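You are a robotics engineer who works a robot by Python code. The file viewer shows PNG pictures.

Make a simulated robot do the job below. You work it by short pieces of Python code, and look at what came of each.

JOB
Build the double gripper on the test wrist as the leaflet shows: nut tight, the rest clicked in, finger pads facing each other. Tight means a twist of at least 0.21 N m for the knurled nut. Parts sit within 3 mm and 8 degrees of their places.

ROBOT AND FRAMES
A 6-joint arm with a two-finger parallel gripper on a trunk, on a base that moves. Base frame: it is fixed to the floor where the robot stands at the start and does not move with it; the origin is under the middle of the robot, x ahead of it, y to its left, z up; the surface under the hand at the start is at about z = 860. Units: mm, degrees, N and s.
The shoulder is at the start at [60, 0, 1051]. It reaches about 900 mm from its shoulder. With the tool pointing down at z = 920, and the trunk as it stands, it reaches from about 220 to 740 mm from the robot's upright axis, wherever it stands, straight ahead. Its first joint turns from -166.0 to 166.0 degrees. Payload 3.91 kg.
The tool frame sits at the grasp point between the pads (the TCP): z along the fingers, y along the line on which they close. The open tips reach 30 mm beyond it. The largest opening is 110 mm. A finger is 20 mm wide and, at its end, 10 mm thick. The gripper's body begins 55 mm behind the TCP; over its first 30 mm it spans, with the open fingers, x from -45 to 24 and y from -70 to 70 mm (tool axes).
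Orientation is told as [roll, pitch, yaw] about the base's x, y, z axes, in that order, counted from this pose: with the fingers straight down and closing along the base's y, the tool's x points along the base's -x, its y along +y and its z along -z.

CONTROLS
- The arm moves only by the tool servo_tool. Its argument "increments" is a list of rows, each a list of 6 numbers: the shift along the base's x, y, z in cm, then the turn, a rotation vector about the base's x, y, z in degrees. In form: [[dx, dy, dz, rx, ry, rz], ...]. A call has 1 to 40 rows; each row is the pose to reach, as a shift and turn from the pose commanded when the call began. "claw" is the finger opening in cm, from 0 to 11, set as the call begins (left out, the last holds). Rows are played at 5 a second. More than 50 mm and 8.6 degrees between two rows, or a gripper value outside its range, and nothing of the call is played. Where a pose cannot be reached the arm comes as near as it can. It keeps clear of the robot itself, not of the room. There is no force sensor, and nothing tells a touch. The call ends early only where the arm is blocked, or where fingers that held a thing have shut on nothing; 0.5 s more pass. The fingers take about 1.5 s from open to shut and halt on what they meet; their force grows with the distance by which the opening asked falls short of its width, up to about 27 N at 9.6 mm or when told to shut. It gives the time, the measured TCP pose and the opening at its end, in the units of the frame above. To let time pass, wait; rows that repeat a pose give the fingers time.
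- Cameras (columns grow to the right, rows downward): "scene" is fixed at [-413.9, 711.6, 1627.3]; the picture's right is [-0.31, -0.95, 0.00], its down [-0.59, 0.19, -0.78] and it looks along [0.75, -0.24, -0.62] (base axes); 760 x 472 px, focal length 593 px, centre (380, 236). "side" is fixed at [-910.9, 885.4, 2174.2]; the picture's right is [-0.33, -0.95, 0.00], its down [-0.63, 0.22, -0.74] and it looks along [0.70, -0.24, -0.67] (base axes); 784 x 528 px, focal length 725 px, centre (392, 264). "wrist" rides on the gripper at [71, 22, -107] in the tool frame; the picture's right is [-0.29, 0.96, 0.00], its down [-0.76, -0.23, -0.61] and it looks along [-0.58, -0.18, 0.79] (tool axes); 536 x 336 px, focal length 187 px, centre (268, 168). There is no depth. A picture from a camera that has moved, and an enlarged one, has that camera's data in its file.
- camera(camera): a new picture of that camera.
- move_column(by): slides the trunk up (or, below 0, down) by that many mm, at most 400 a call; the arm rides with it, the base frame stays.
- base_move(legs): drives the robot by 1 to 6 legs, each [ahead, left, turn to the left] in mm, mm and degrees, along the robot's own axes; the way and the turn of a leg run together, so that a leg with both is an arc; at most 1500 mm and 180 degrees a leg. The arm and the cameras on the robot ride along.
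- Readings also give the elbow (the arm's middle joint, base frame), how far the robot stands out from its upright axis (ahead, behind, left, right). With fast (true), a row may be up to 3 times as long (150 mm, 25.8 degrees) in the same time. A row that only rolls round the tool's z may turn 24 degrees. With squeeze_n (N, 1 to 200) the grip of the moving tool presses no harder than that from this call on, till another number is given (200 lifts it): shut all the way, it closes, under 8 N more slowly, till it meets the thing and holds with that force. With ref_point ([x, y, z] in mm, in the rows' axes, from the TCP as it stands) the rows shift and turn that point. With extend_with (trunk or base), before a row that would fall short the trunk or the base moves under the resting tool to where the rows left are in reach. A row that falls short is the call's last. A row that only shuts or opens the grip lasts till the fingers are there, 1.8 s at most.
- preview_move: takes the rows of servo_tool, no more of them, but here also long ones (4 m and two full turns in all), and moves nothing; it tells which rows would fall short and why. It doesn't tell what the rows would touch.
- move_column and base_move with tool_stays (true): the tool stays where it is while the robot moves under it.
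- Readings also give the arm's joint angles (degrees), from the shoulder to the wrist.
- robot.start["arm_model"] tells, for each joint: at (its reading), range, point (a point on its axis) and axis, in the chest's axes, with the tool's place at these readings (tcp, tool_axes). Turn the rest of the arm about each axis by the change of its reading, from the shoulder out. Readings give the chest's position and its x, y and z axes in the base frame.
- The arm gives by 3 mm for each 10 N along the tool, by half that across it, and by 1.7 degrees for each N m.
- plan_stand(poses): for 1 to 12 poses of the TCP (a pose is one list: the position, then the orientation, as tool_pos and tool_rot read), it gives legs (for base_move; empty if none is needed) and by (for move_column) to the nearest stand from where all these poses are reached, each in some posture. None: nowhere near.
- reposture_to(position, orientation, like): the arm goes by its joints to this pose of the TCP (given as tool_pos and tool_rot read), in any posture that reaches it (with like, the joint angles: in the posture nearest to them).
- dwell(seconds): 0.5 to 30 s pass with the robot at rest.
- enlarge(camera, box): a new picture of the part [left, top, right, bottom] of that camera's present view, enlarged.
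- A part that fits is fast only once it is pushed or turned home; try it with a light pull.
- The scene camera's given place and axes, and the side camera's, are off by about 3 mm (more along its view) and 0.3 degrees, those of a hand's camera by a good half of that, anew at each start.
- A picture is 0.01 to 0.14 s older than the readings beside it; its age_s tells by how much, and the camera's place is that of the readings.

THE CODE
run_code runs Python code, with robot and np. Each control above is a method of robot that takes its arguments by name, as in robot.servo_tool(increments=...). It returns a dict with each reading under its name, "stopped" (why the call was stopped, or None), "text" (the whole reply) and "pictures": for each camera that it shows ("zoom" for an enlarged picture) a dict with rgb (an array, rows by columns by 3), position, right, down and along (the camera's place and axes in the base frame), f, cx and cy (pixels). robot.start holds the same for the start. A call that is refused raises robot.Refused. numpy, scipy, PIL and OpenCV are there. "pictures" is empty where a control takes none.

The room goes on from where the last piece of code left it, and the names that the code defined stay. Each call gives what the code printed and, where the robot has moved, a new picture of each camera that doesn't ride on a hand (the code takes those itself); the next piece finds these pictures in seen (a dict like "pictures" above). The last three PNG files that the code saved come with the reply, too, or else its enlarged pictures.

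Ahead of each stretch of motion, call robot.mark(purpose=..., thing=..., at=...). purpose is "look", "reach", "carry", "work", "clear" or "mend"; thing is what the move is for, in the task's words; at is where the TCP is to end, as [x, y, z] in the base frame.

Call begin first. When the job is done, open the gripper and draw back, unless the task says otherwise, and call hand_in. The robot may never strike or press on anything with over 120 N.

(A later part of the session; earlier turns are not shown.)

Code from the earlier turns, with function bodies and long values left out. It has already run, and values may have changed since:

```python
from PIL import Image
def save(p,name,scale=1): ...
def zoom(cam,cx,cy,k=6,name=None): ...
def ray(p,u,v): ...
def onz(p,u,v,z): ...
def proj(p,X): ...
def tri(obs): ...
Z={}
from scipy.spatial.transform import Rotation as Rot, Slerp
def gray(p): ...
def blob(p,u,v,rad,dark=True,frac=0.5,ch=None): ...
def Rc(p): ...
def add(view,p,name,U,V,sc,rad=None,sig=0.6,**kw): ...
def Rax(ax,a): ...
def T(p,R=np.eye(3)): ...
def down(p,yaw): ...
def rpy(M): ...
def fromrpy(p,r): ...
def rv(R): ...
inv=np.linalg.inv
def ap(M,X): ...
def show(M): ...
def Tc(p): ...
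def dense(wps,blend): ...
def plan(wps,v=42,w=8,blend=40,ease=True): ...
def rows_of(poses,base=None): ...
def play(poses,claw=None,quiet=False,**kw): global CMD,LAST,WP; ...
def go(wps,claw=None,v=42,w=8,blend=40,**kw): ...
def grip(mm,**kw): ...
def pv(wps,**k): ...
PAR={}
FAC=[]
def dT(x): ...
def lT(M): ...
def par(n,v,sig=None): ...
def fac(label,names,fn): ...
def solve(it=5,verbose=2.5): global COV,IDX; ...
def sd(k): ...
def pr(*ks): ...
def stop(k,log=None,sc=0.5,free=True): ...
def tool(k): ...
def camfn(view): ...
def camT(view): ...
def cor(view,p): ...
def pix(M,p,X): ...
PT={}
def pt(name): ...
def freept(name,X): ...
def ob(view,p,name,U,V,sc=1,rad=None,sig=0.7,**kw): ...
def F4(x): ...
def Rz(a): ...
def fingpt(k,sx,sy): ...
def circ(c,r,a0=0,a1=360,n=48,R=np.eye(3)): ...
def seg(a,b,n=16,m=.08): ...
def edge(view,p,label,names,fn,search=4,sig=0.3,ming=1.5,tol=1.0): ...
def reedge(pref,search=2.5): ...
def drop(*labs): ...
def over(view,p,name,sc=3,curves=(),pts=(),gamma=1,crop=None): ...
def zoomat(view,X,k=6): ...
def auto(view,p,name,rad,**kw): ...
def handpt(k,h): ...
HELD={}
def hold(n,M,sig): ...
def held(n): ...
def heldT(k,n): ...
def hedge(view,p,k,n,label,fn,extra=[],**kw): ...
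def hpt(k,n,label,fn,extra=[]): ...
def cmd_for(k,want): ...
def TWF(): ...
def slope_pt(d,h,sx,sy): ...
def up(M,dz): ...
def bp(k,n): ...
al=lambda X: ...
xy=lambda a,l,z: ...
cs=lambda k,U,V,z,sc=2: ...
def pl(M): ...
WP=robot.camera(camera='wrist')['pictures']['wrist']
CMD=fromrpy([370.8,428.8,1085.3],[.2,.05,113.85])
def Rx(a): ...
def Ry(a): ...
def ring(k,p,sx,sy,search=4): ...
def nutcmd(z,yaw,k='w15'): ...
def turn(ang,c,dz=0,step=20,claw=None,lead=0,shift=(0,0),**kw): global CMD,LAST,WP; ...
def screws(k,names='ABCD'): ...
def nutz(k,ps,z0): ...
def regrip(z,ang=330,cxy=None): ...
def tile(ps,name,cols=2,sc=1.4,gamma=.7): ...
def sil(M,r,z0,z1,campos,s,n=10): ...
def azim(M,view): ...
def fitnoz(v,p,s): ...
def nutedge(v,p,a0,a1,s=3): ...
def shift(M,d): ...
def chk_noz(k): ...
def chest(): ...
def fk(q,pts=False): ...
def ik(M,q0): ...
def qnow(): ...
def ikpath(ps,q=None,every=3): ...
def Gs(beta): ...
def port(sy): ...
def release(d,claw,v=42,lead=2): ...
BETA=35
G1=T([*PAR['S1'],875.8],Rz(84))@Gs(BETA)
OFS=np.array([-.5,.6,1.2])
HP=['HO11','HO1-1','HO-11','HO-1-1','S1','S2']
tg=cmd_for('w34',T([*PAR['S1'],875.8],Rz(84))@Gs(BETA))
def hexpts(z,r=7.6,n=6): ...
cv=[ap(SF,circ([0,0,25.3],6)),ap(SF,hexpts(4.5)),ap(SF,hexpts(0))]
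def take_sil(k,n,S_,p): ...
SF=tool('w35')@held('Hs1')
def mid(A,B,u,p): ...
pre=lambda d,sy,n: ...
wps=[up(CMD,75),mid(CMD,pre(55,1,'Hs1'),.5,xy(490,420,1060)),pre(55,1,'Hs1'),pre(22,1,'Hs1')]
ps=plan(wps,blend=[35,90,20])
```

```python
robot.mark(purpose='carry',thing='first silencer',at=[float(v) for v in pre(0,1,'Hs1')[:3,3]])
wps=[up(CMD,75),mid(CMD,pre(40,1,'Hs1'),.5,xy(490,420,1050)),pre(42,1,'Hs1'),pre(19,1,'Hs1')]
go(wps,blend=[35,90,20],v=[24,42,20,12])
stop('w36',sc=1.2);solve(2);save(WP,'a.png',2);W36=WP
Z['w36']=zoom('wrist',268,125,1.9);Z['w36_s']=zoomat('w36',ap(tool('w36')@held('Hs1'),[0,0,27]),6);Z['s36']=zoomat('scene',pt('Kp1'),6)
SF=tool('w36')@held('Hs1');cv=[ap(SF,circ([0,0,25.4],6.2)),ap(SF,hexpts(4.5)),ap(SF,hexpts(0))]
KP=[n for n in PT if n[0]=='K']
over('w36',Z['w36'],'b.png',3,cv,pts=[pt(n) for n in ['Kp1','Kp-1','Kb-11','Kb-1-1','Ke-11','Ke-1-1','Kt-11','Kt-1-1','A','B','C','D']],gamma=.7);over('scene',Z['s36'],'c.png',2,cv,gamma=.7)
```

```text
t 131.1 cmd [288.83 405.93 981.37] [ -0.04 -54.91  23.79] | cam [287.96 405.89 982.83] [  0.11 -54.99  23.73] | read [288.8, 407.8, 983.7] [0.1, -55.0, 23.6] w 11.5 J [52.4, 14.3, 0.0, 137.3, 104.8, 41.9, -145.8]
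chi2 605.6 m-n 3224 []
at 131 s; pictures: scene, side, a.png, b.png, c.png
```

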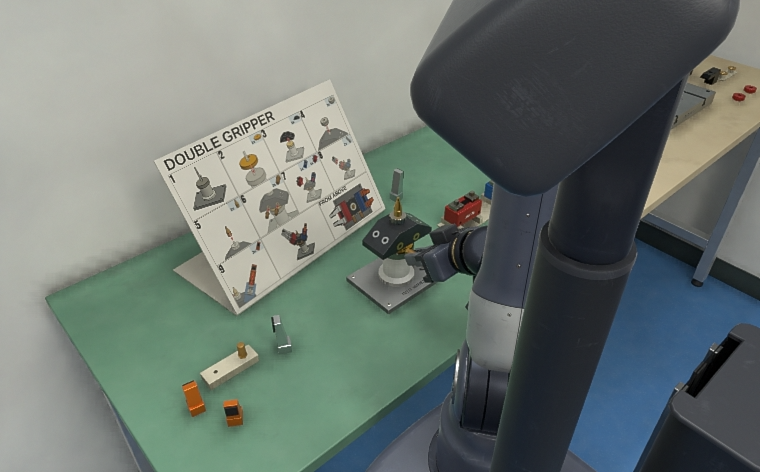

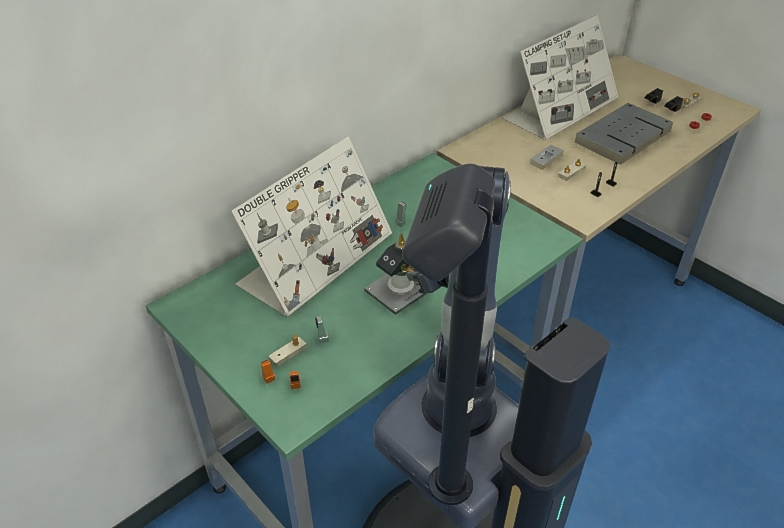

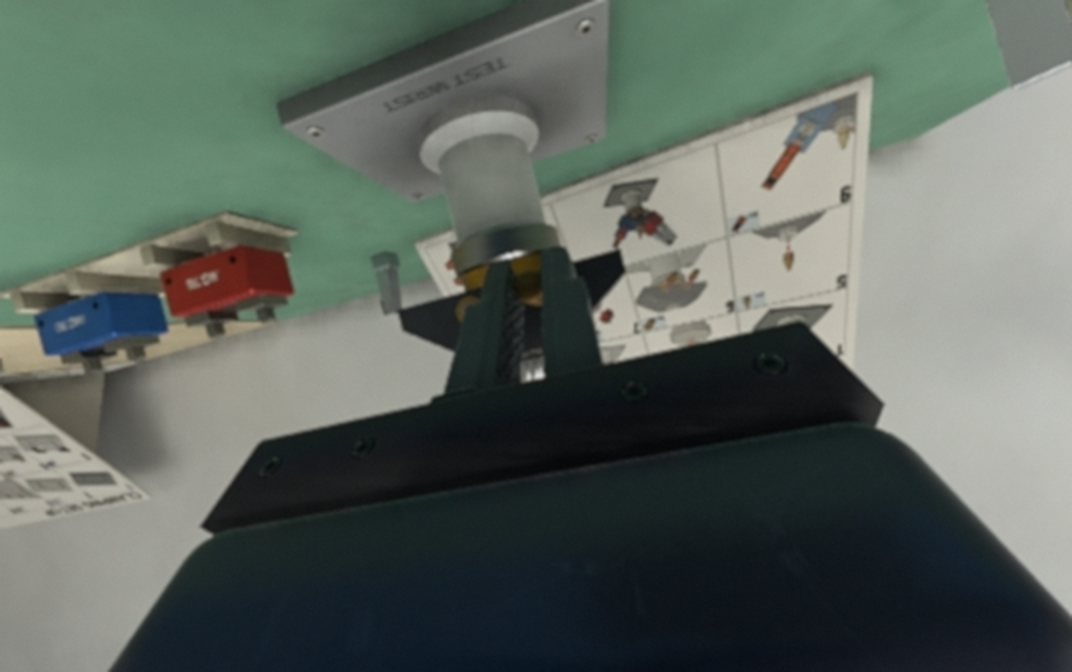

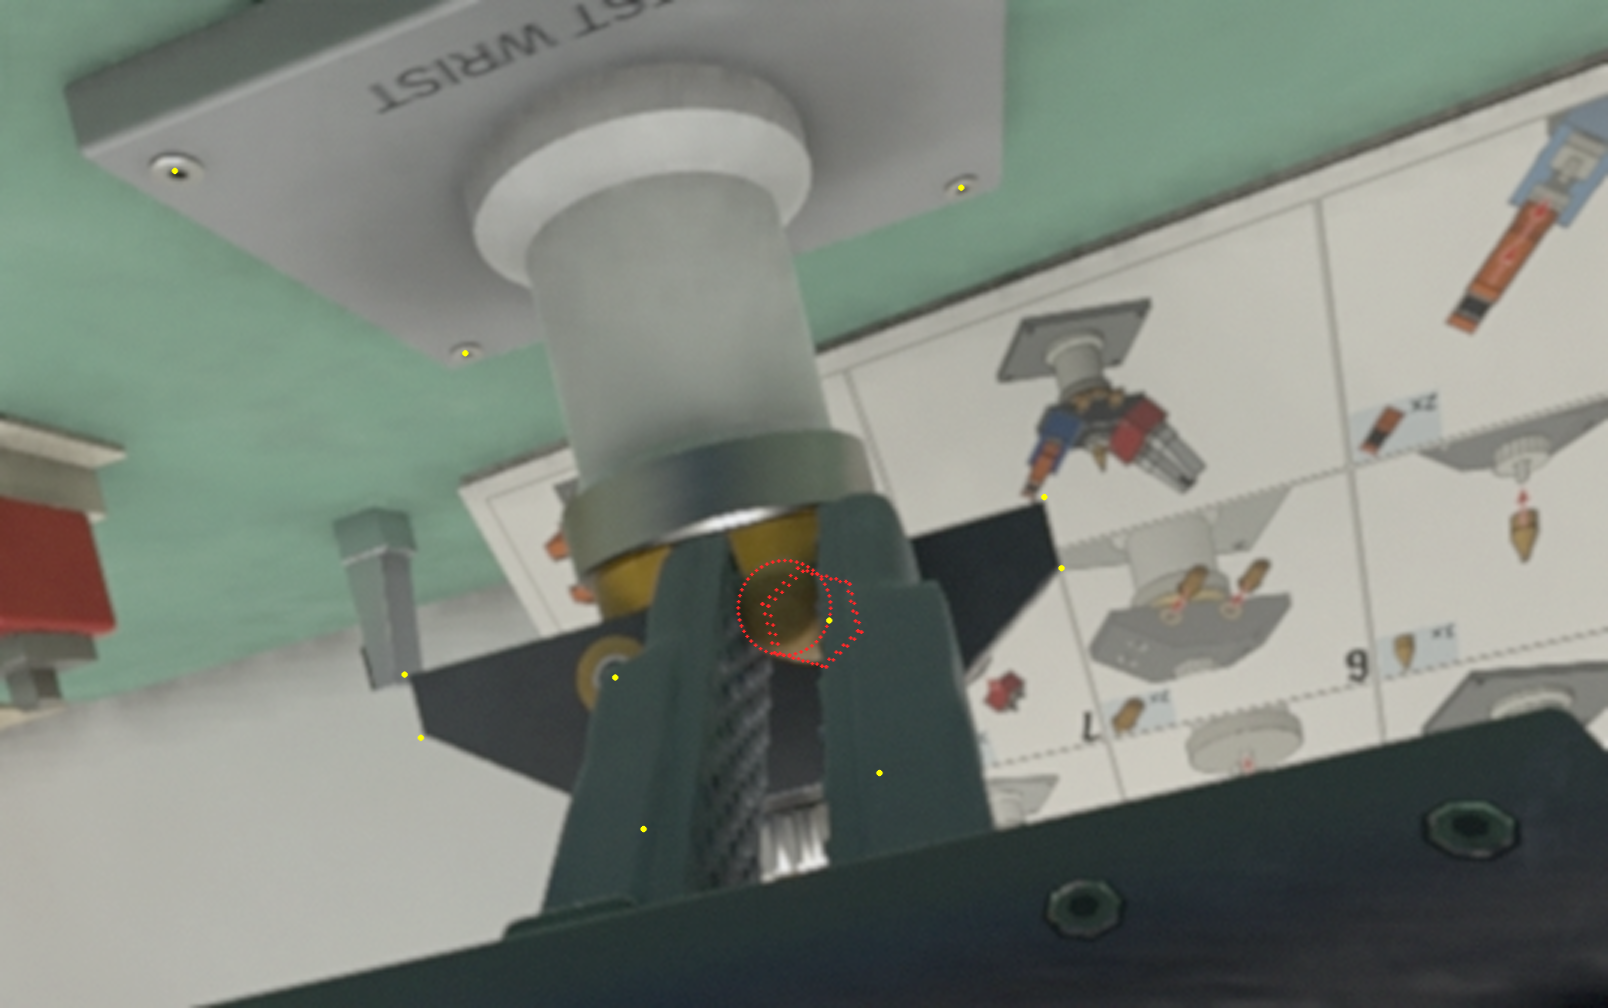

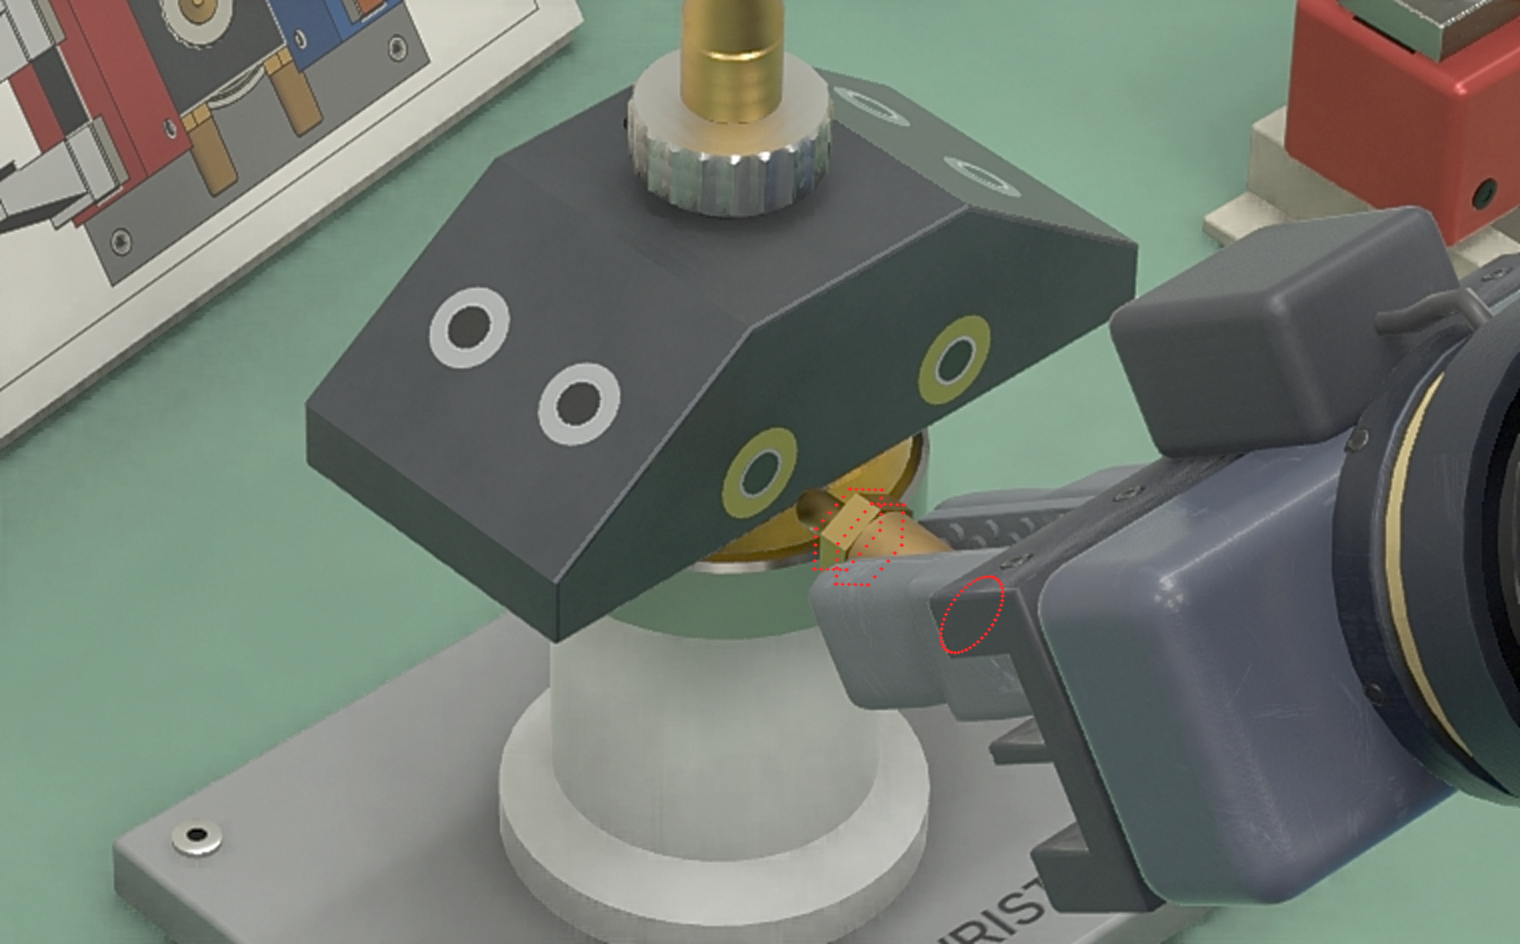

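```python
screws('w36')
for n,U,V in[('A',961,187),('D',465,354)]:
    if not any(f[0]=='w36:'+n for f in FAC): pass
par('pr_',[7.3],1)
def portring(v,p,sy,a0=0,a1=360,s=4,lab=''):
    edge(v,p,f'port{sy}{lab}',['BK','bw','bh','pr_'],lambda x,w,h,r:ap(F4(x)@T([-w[0],sy*h[2],h[3]],Ry(-90)),circ([0,0,0],r[0],a0,a1,24)),search=s)
for h,U,V in(('hb1',1016,562),('hb2',1129,493),('hb4',1496,273)): 
    print(pix(camT('scene'),Z['s36'],pt(handpt('w36',h)))*2);ob('scene',Z['s36'],handpt('w36',h),U,V,2,sig=1)
Z['w36_p']=zoomat('w36',pt('Kp-1')+xy(0,-15,0),6)
for s in(4,2):
    for sy in(1,-1): portring('scene',Z['s36'],sy,s=s)
    solve(2)
for s in(5,2):
    portring('w36',Z['w36_p'],-1,160,300,s=s);solve(2)
pr('w36','pr_','bh','bw','BK')
SF=tool('w36')@held('Hs1');print(lT(inv(port(1))@SF))
cv=[ap(SF,circ([0,0,25.4],6.2)),ap(SF,hexpts(4.5)),ap(SF,hexpts(0)),ap(SF,circ([0,0,-7],3,n=16))]
over('w36',Z['w36_p'],'t1.png',1.5,pts=[pt(n) for n in['Kb-1-1','Ke-1-1']],gamma=.6);over('w36',Z['w36_s'],'t2.png',1.5,cv,gamma=.6)
Image.fromarray(np.hstack([np.array(Image.open(n)) for n in('t1.png','t2.png')])).save('a.png')
over('scene',Z['s36'],'b.png',7,cv,gamma=.7,crop=[2450,1400,3500,2150])
Z['w36_m']=zoom('wrist',76,146,3.4);Z['w36_g']=zoom('wrist',194,142,6);save(Z['w36_m'],'c.png',3)
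```

```text
A [1.4 2.4]; B [1.3 5.4]; C [3.7 4. ]; D hidden -24; [1013.96  556.6 ]
[1126.68  489.37]
[1494.21  269.68]
chi2 611.0 m-n 3284 []
chi2 610.9 m-n 3284 []
chi2 611.3 m-n 3308 []
chi2 611.3 m-n 3308 []
w36 [-1.17  0.96 -1.32  0.01 -0.08  0.08] +- [0.19 0.12 0.16 0.04 0.04 0.03]
pr_ [7.48] +- [0.04]
bh [12.   41.08 19.99 10.61] +- [0.02 0.03 0.05 0.24]
bw [28.13] +- [0.06]
BK [373.08 422.22 959.96  23.97] +- [0.09 0.08 0.28 0.04]
[ 0.59  0.18 19.3  -0.05 -0.08 -0.06]
at 131 s; pictures: a.png, b.png, c.png
```

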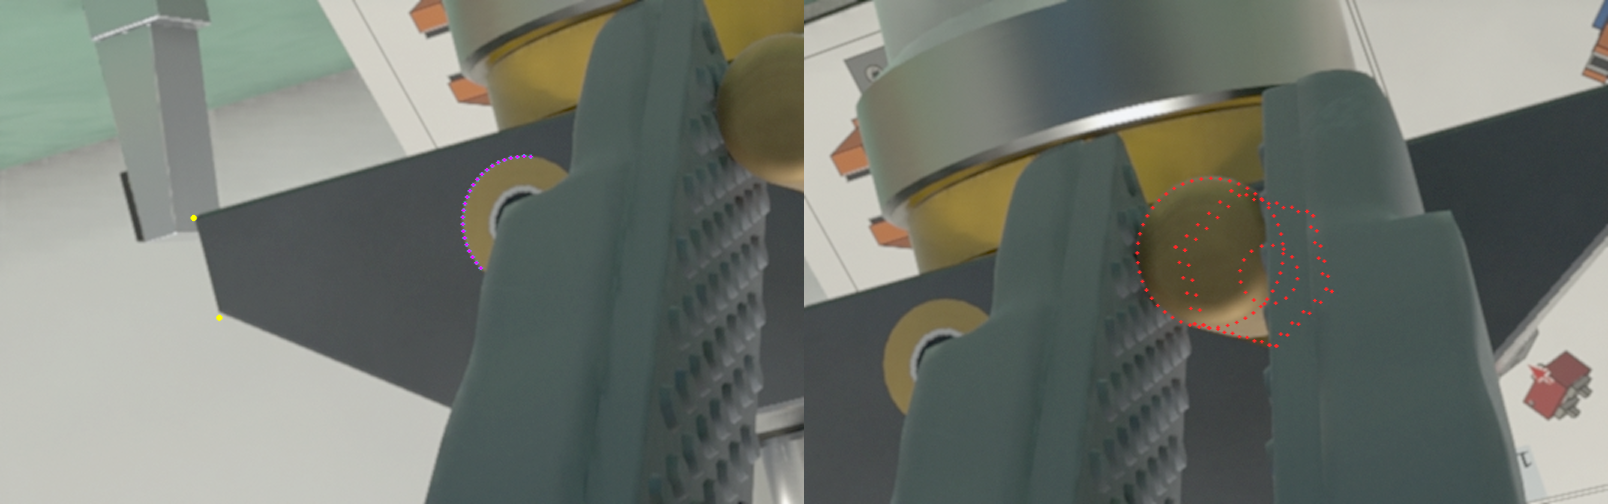

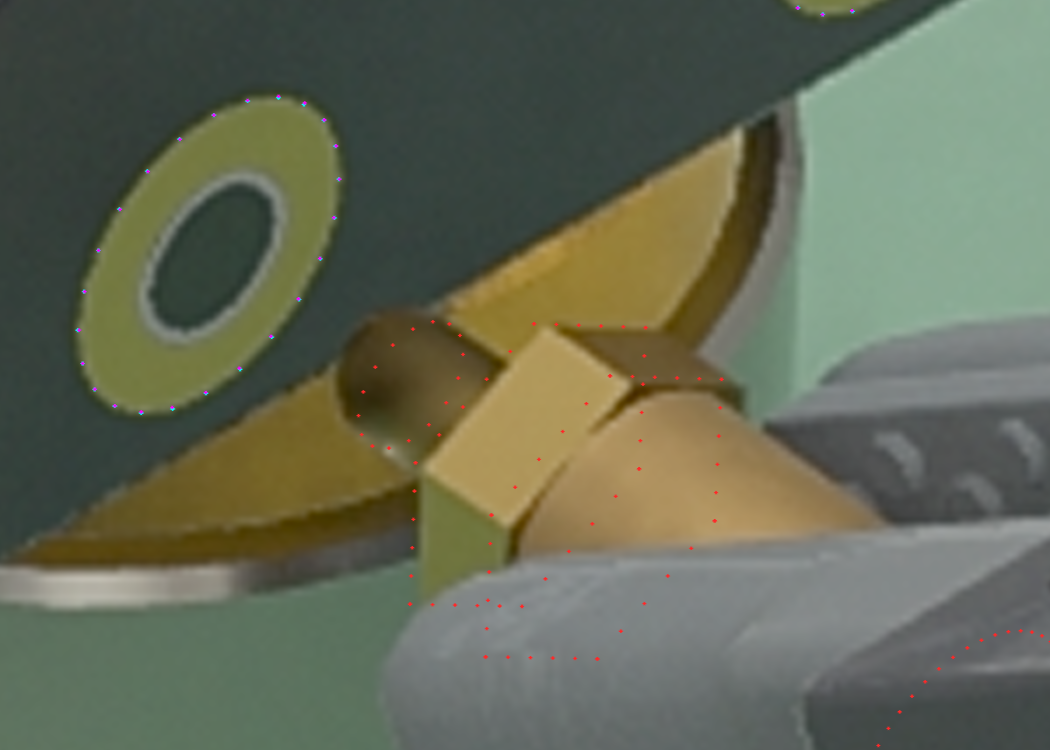

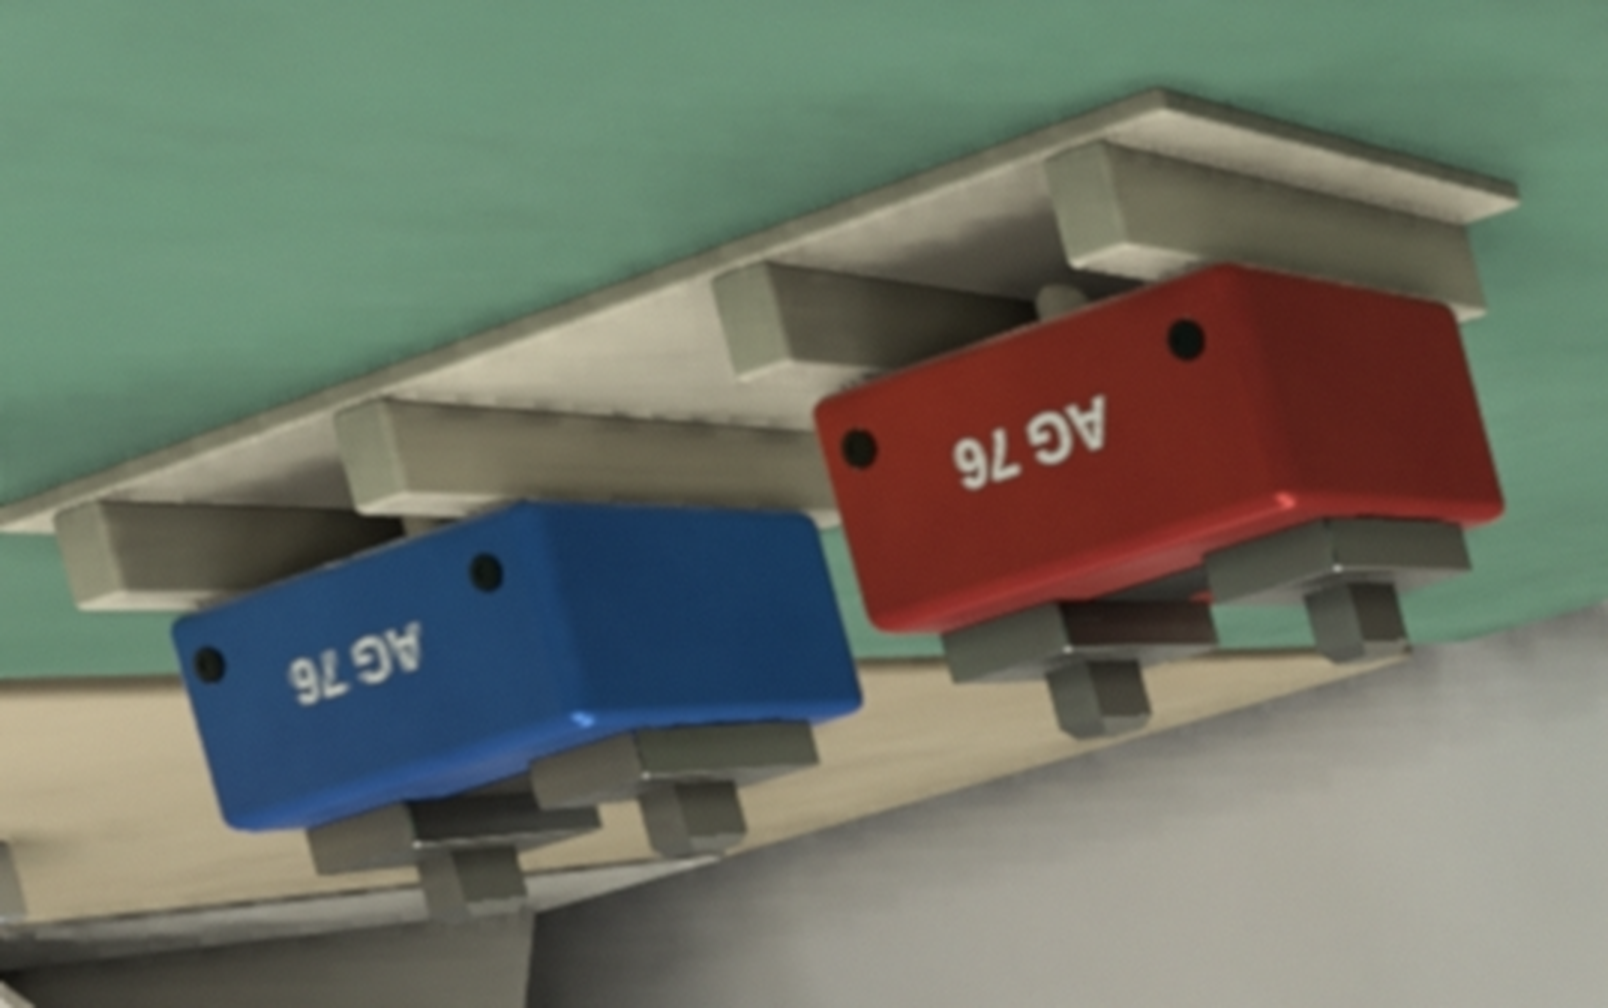

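```python
for n,U,V in[('r1',1186,340),('r2',859,450),('b1',486,573),('b2',209,665)]: ob('w36',Z['w36_m'],n,U,V,3,9)
solve(2)
def along(F,d): return shift(CMD,F[:3,:3]@np.array(d,float))
e=lT(inv(port(1))@tool('w36')@held('Hs1'));print(e)
go([along(port(1),[-e[0],-e[1],-5]),along(port(1),[-e[0],-e[1],-e[2]+4.5])],v=4,blend=1)
def chk_sil(k,n,sy,a0=160,a1=300):
    stop(k,sc=4);screws(k,'ABC');solve(2)
    Z[k+'p']=zoomat(k,pt(f'Kp{sy}')*.6+.4*pt(f'Kp{-sy}'),4.5);Z['s'+k]=zoomat('scene',pt('Kp1'),6)
    if a0 is not None:
        for s in(4,2): portring(k,Z[k+'p'],-sy,a0,a1,s=s);solve(2)
    SF=tool(k)@held(n);cv=[ap(SF,circ([0,0,25.4],6.2)),ap(SF,hexpts(5)),ap(SF,hexpts(0))]
    print('in port',lT(inv(port(sy))@SF),'off',port(sy)[:3,:3].T@(tool(k)[:3,3]-CMD[:3,3]))
    over(k,Z[k+'p'],'a.png',2,cv,gamma=.6);u=(pix(camT('scene'),Z['s'+k],pt(f'Kp{sy}'))*5).astype(int)
    over('scene',Z['s'+k],'b.png',5,cv,[pt(handpt(k,h)) for h in('hb1','hb2')],gamma=.7,crop=[u[0]-250,u[1]-250,u[0]+750,u[1]+400])
chk_sil('w37','Hs1',1)
```

```text
chi2 613.8 m-n 3316 []
[ 0.59  0.23 19.33 -0.07 -0.09 -0.03]
t 132.5 cmd [302.48 411.74 980.78] [ -0.04 -54.91  23.79] | cam [300.55 411.85 982.17] [  0.03 -55.13  23.82] | read [301.4, 413.0, 981.9] [0.2, -55.2, 23.7] w 11.5 J [49.2, 15.7, 0.0, 135.9, 108.0, 40.6, -146.4]
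A [-7.2 -4.9]; C [-5.6 -4.1]; chi2 620.2 m-n 3332 []
chi2 622.2 m-n 3356 []
chi2 622.2 m-n 3356 []
in port [-0.33  0.15  5.08 -0.   -0.21 -0.03] off [1.32 1.15 1.04]
at 133 s; pictures: scene, side, a.png, b.png
```

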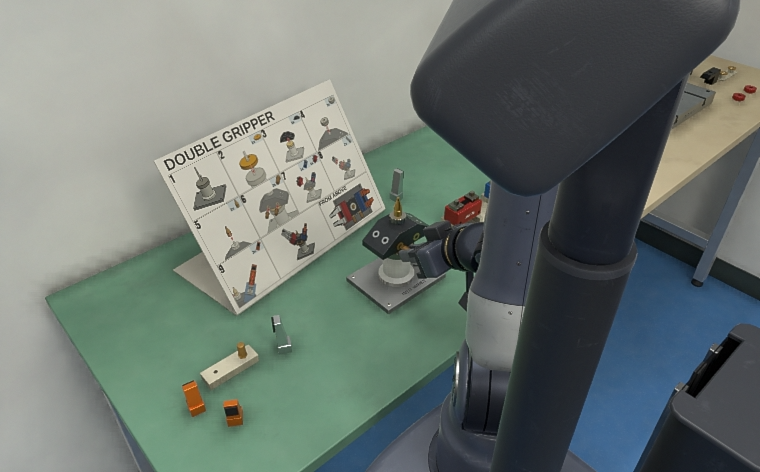

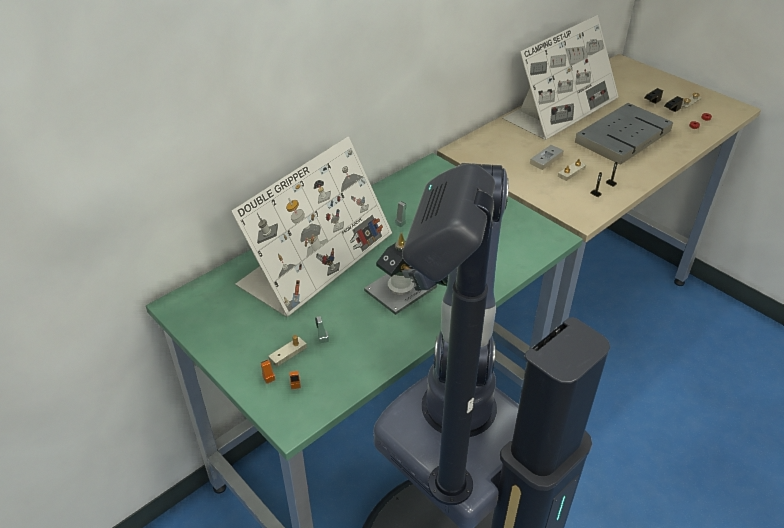

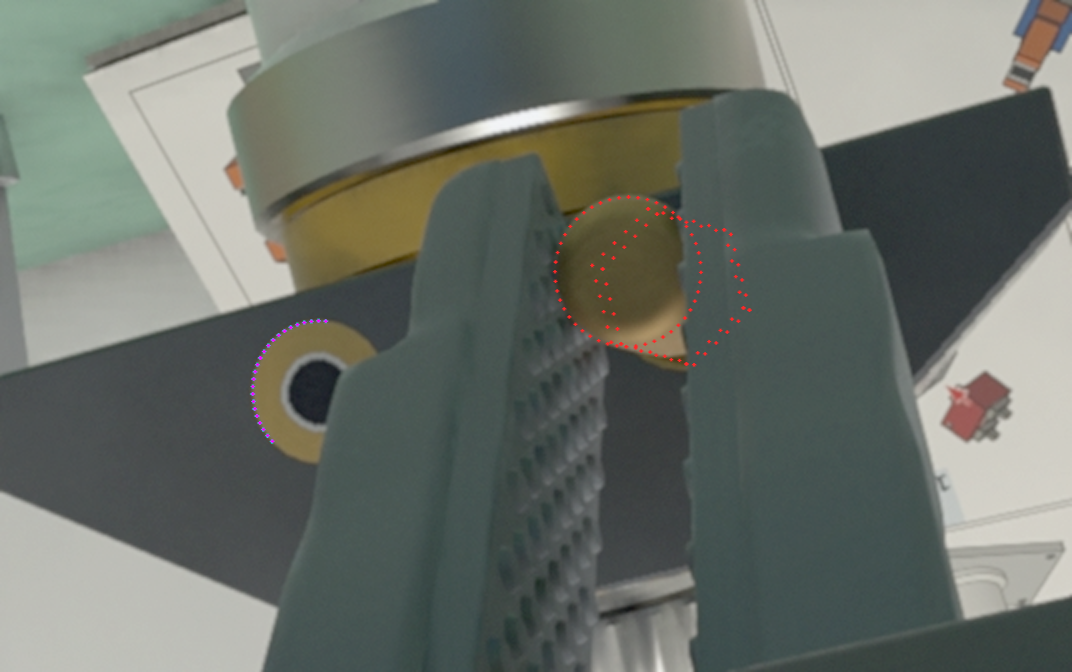

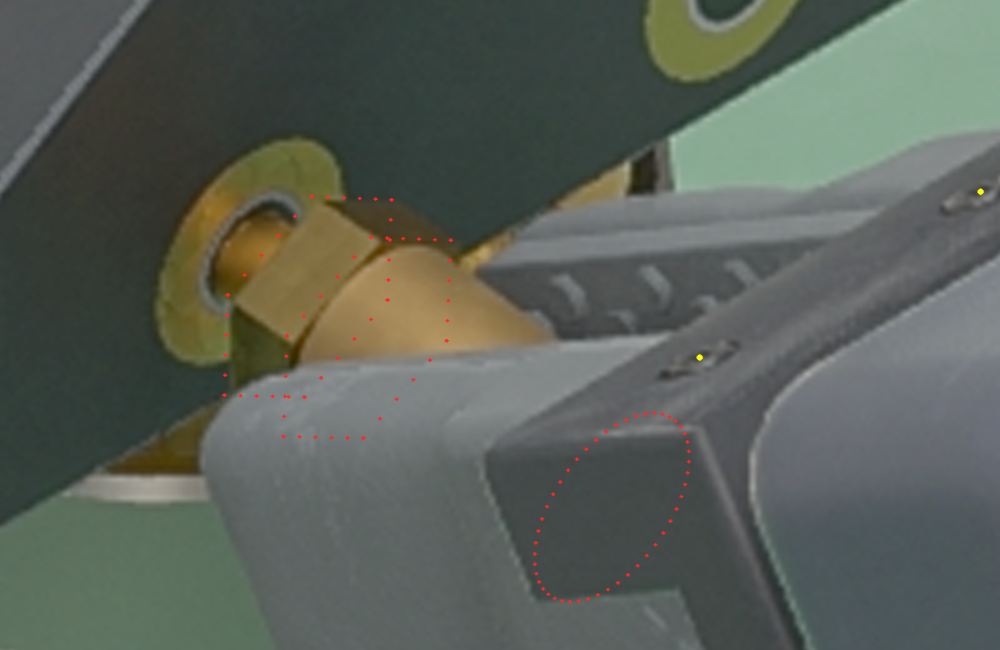

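```python
robot.mark(purpose='work',thing='first silencer',at=[float(v) for v in pre(0,1,'Hs1')[:3,3]])
go([along(port(1),[.25,0,-5.2]),along(port(1),[.25-1.25,0,-5.2-4.6])],v=3,blend=0)
chk_sil('w38','Hs1',1)
```

```text
t 133.8 cmd [311.43 415.72 979.78] [ -0.04 -54.91  23.79] | cam [305.39 414.46 981.3 ] [  0.   -54.87  23.76] | read [306.7, 414.2, 983.1] [0.0, -55.0, 23.7] w 11.5 J [47.7, 16.0, 0.0, 135.1, 109.0, 39.4, -146.0]
A [-6.9  0.5]; C [22.  3.]; chi2 632.6 m-n 3372 []
chi2 630.0 m-n 3396 []
chi2 630.0 m-n 3396 []
in port [ 0.03  0.01 -0.34 -0.09 -0.02  0.02] off [2.79 1.06 5.38]
at 134 s; pictures: scene, side, a.png, b.png
```

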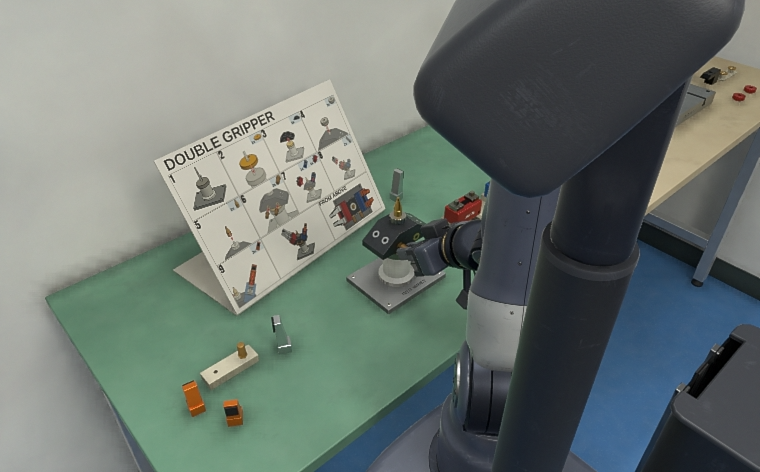

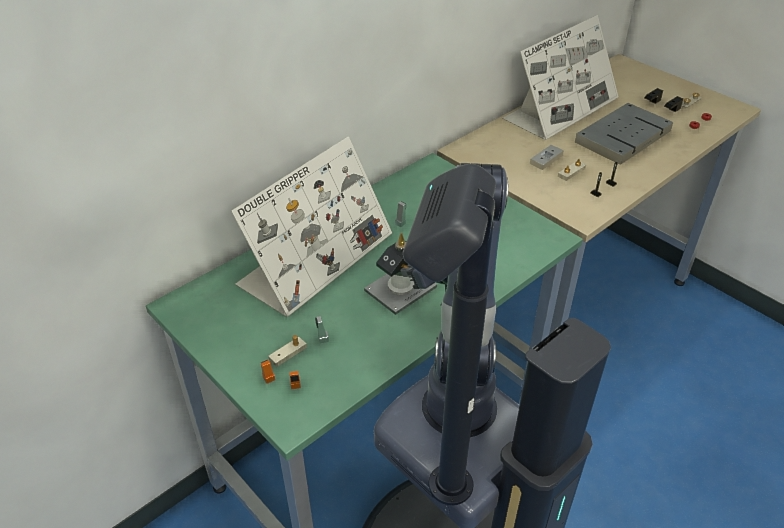

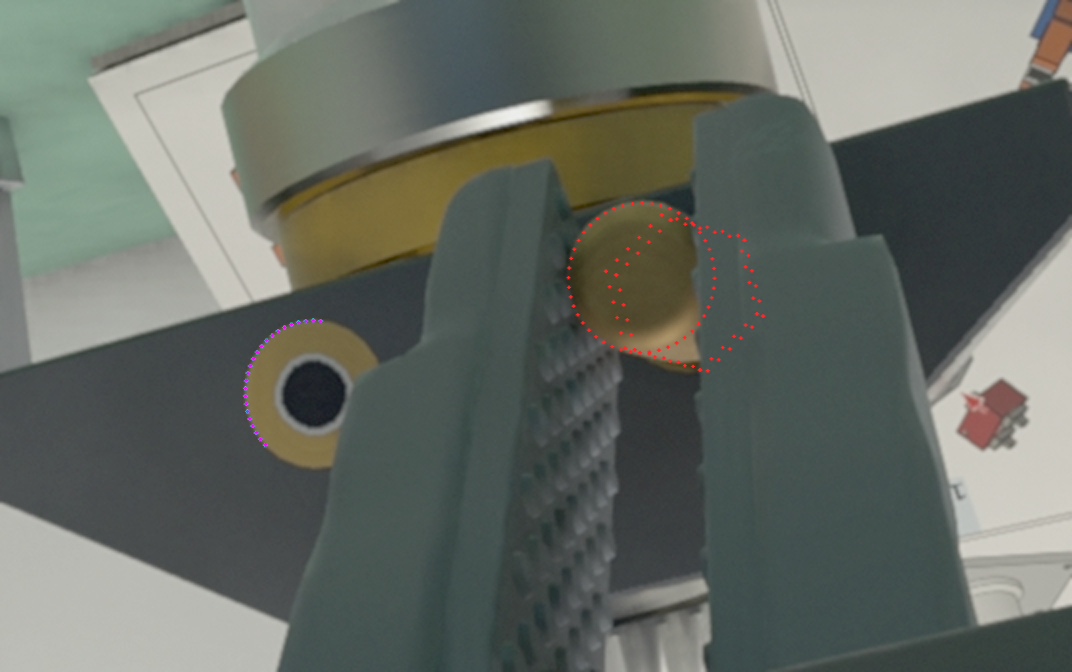

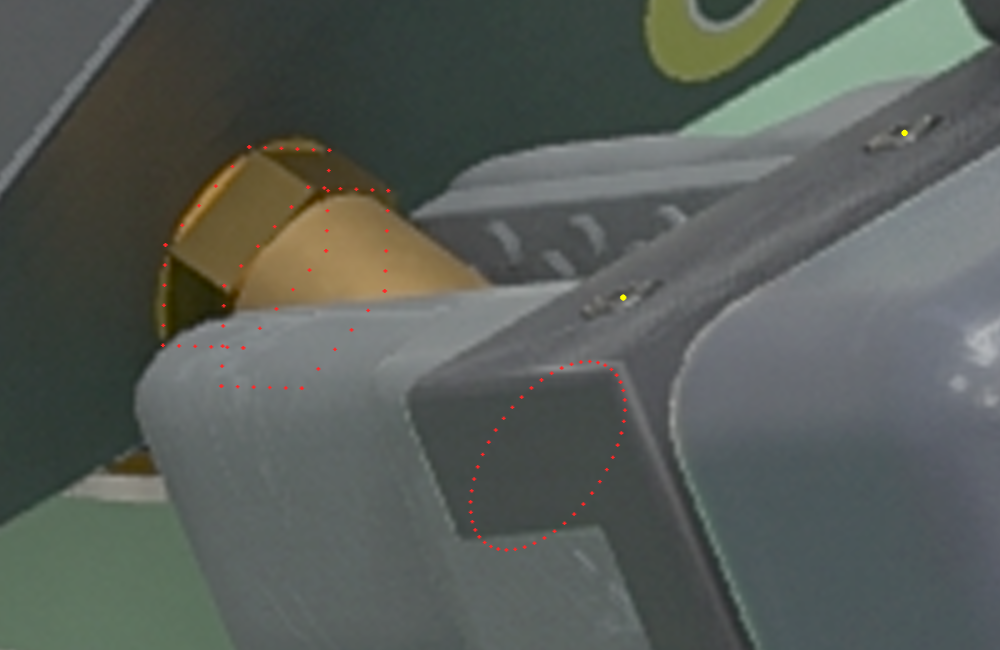

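```python
go([along(port(1),[1.95,0,6.7])],v=4)
chk_sil('w39','Hs1',1)
```

```text
t 134.9 cmd [305.31 413.   981.73] [ -0.04 -54.91  23.79] | cam [305.34 414.45 981.3 ] [ -0.06 -54.95  23.9 ] | read [306.7, 414.2, 983.1] [0.0, -54.9, 23.9] w 11.5 J [48.2, 15.8, 0.0, 135.3, 108.6, 39.8, -146.1]
A [-5.4 -6.6]; C [-15.9  -9.7]; chi2 637.3 m-n 3412 []
chi2 638.1 m-n 3436 []
chi2 638.1 m-n 3436 []
in port [ 0.04 -0.07 -0.44  0.   -0.06  0.02] off [ 0.82  0.93 -1.39]
at 135 s; pictures: scene, side, a.png, b.png
```

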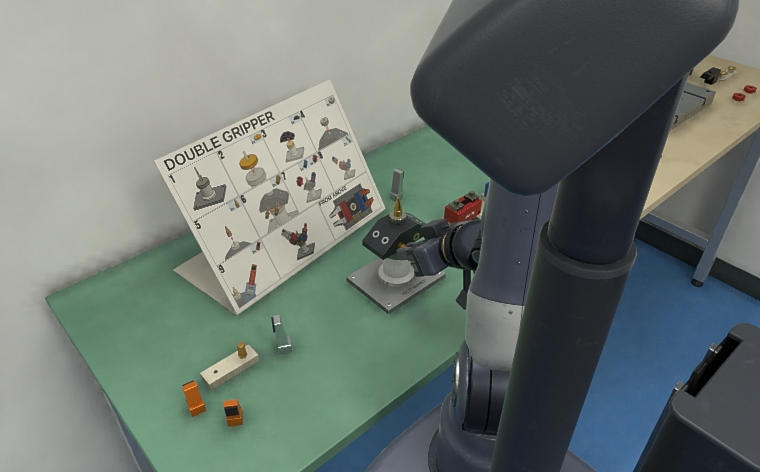

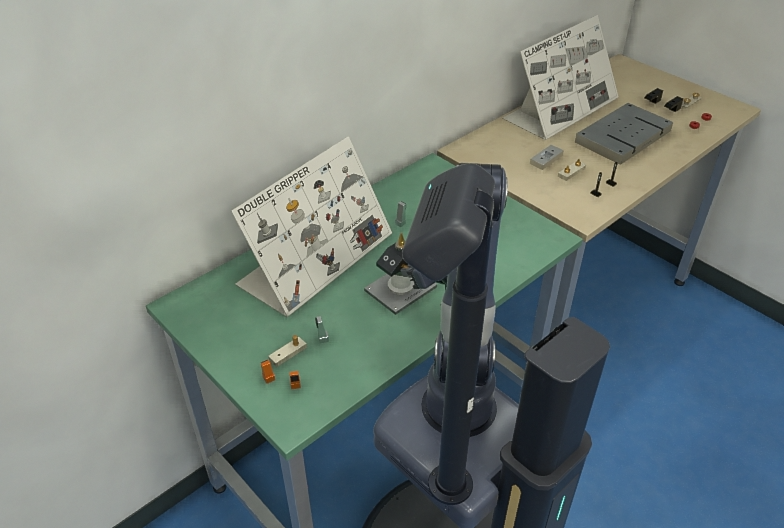

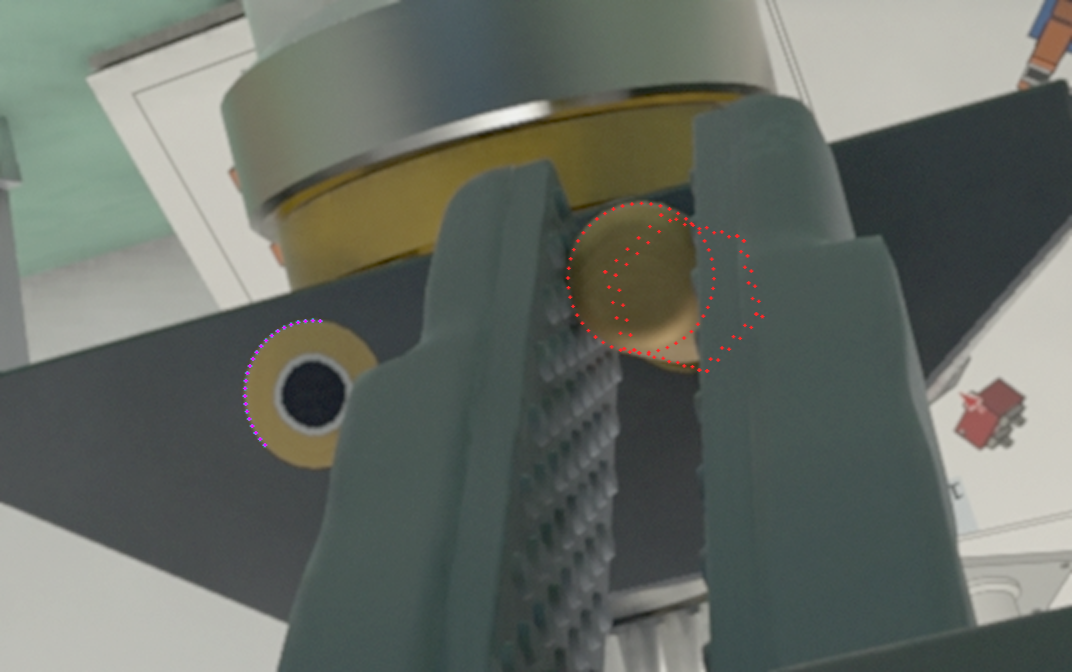

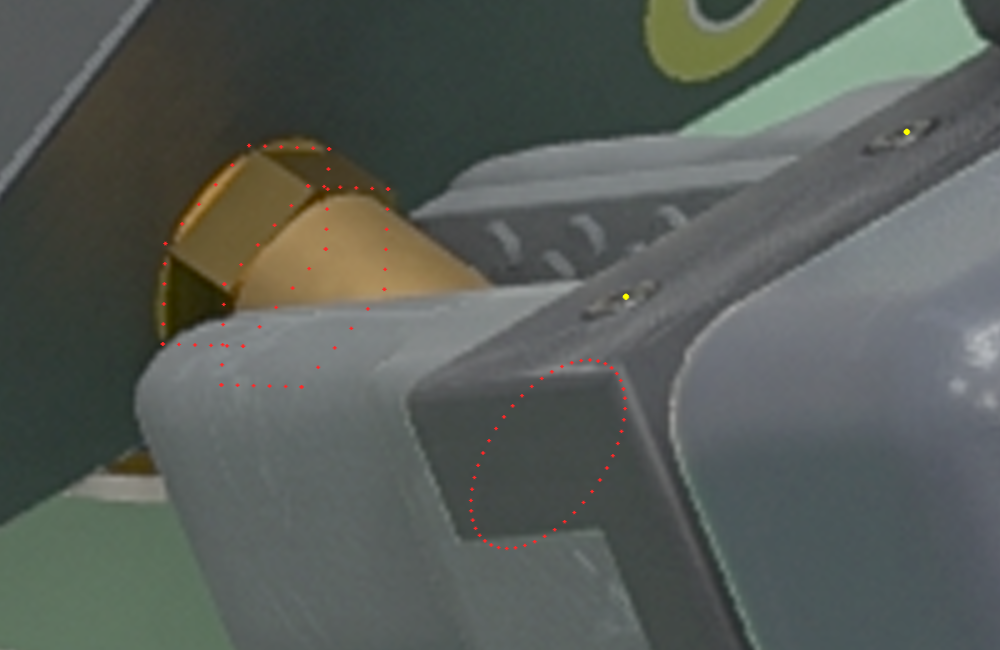

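```python
OFS=np.array([-.9,.4,1.5])
d=-CMD[:3,2]*34
robot.mark(purpose='clear',thing='first silencer',at=[float(v) for v in CMD[:3,3]+d])
release(d,28,v=25)
G2=shift(T([*PAR['S2'],875.8],Rz(84))@Gs(BETA),-OFS)
wps=[mid(CMD,G2,.5,xy(470,385,1045)),up(G2,95),up(G2,38)]
kw=dict(blend=[80,45],v=[20,36,30])
q=ikpath(plan(wps,**kw));pv(wps,**kw)
robot.mark(purpose='reach',thing='second silencer',at=[float(v) for v in G2[:3,3]])
go(wps,**kw)
stop('w40',sc=.8);solve(2)
Z['w40']=zoomat('w40',pt('S2'),2.4);Z['s40']=zoomat('scene',[*PAR['S2'],925],4.5);Z['w40_s']=zoomat('w40',pt('S2'),6);W40=WP
over('w40',Z['w40'],'b.png',2,pts=[pt(n) for n in HP]);over('scene',Z['s40'],'c.png',1.5,pts=[pt(handpt('w40',h)) for h in('hs1','hs2','hs3','hs4')],gamma=.7)
```

```text
t 136.8 cmd [ 279.84  401.8  1001.28] [ -0.04 -54.91  23.79] | cam [ 279.    401.95 1001.5 ] [ -0.05 -55.05  23.8 ] | read [278.5, 403.4, 1002.6] [0.0, -54.9, 23.9] w 27.4 J [54.7, 8.8, 0.0, 137.4, 96.6, 42.1, -137.5]
0 [ 422.  260. 1004.] [  52.    7.  137.   93.   39. -133.] 0.0 wrist [ 259.  260. 1128.]
3 [ 441.  309. 1020.] [ 30.  -2. 131.  46.  25. -82.] 0.0 wrist [ 315.  308. 1182.]
6 [ 461.  362. 1033.] [  8.  -0. 120.  -0.  38. -34.] 0.0 wrist [ 384.  373. 1223.]
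9 [ 487.  429. 1034.] [-10.  12. 105. -13.  59. -21.] 0.0 wrist [ 465.  466. 1234.]
12 [ 518.  511. 1018.] [-23.  30.  86. -16.  81. -22.] 0.0 wrist [ 548.  584. 1207.]
15 [540. 569. 977.] [-30.  46.  71. -17.  94. -27.] 0.0 wrist [ 599.  671. 1145.]
17 [540. 569. 948.] [-30.  49.  72. -17.  90. -26.] 0.0 wrist [ 599.  671. 1116.]
max joint step 23.3
18 every row is in reach
t 141.4 cmd [261.71 739.14 948.02] [ 0. 35. 84.] | cam [261.48 737.57 948.62] [ 0.05 35.04 84.3 ] | read [260.9, 739.7, 949.4] [0.0, 35.0, 84.3] w 27.4 J [-29.8, 48.3, 0.0, 72.4, -16.8, 90.3, -25.8]
chi2 646.8 m-n 3448 []
at 141 s; pictures: scene, side, b.png, c.png
```

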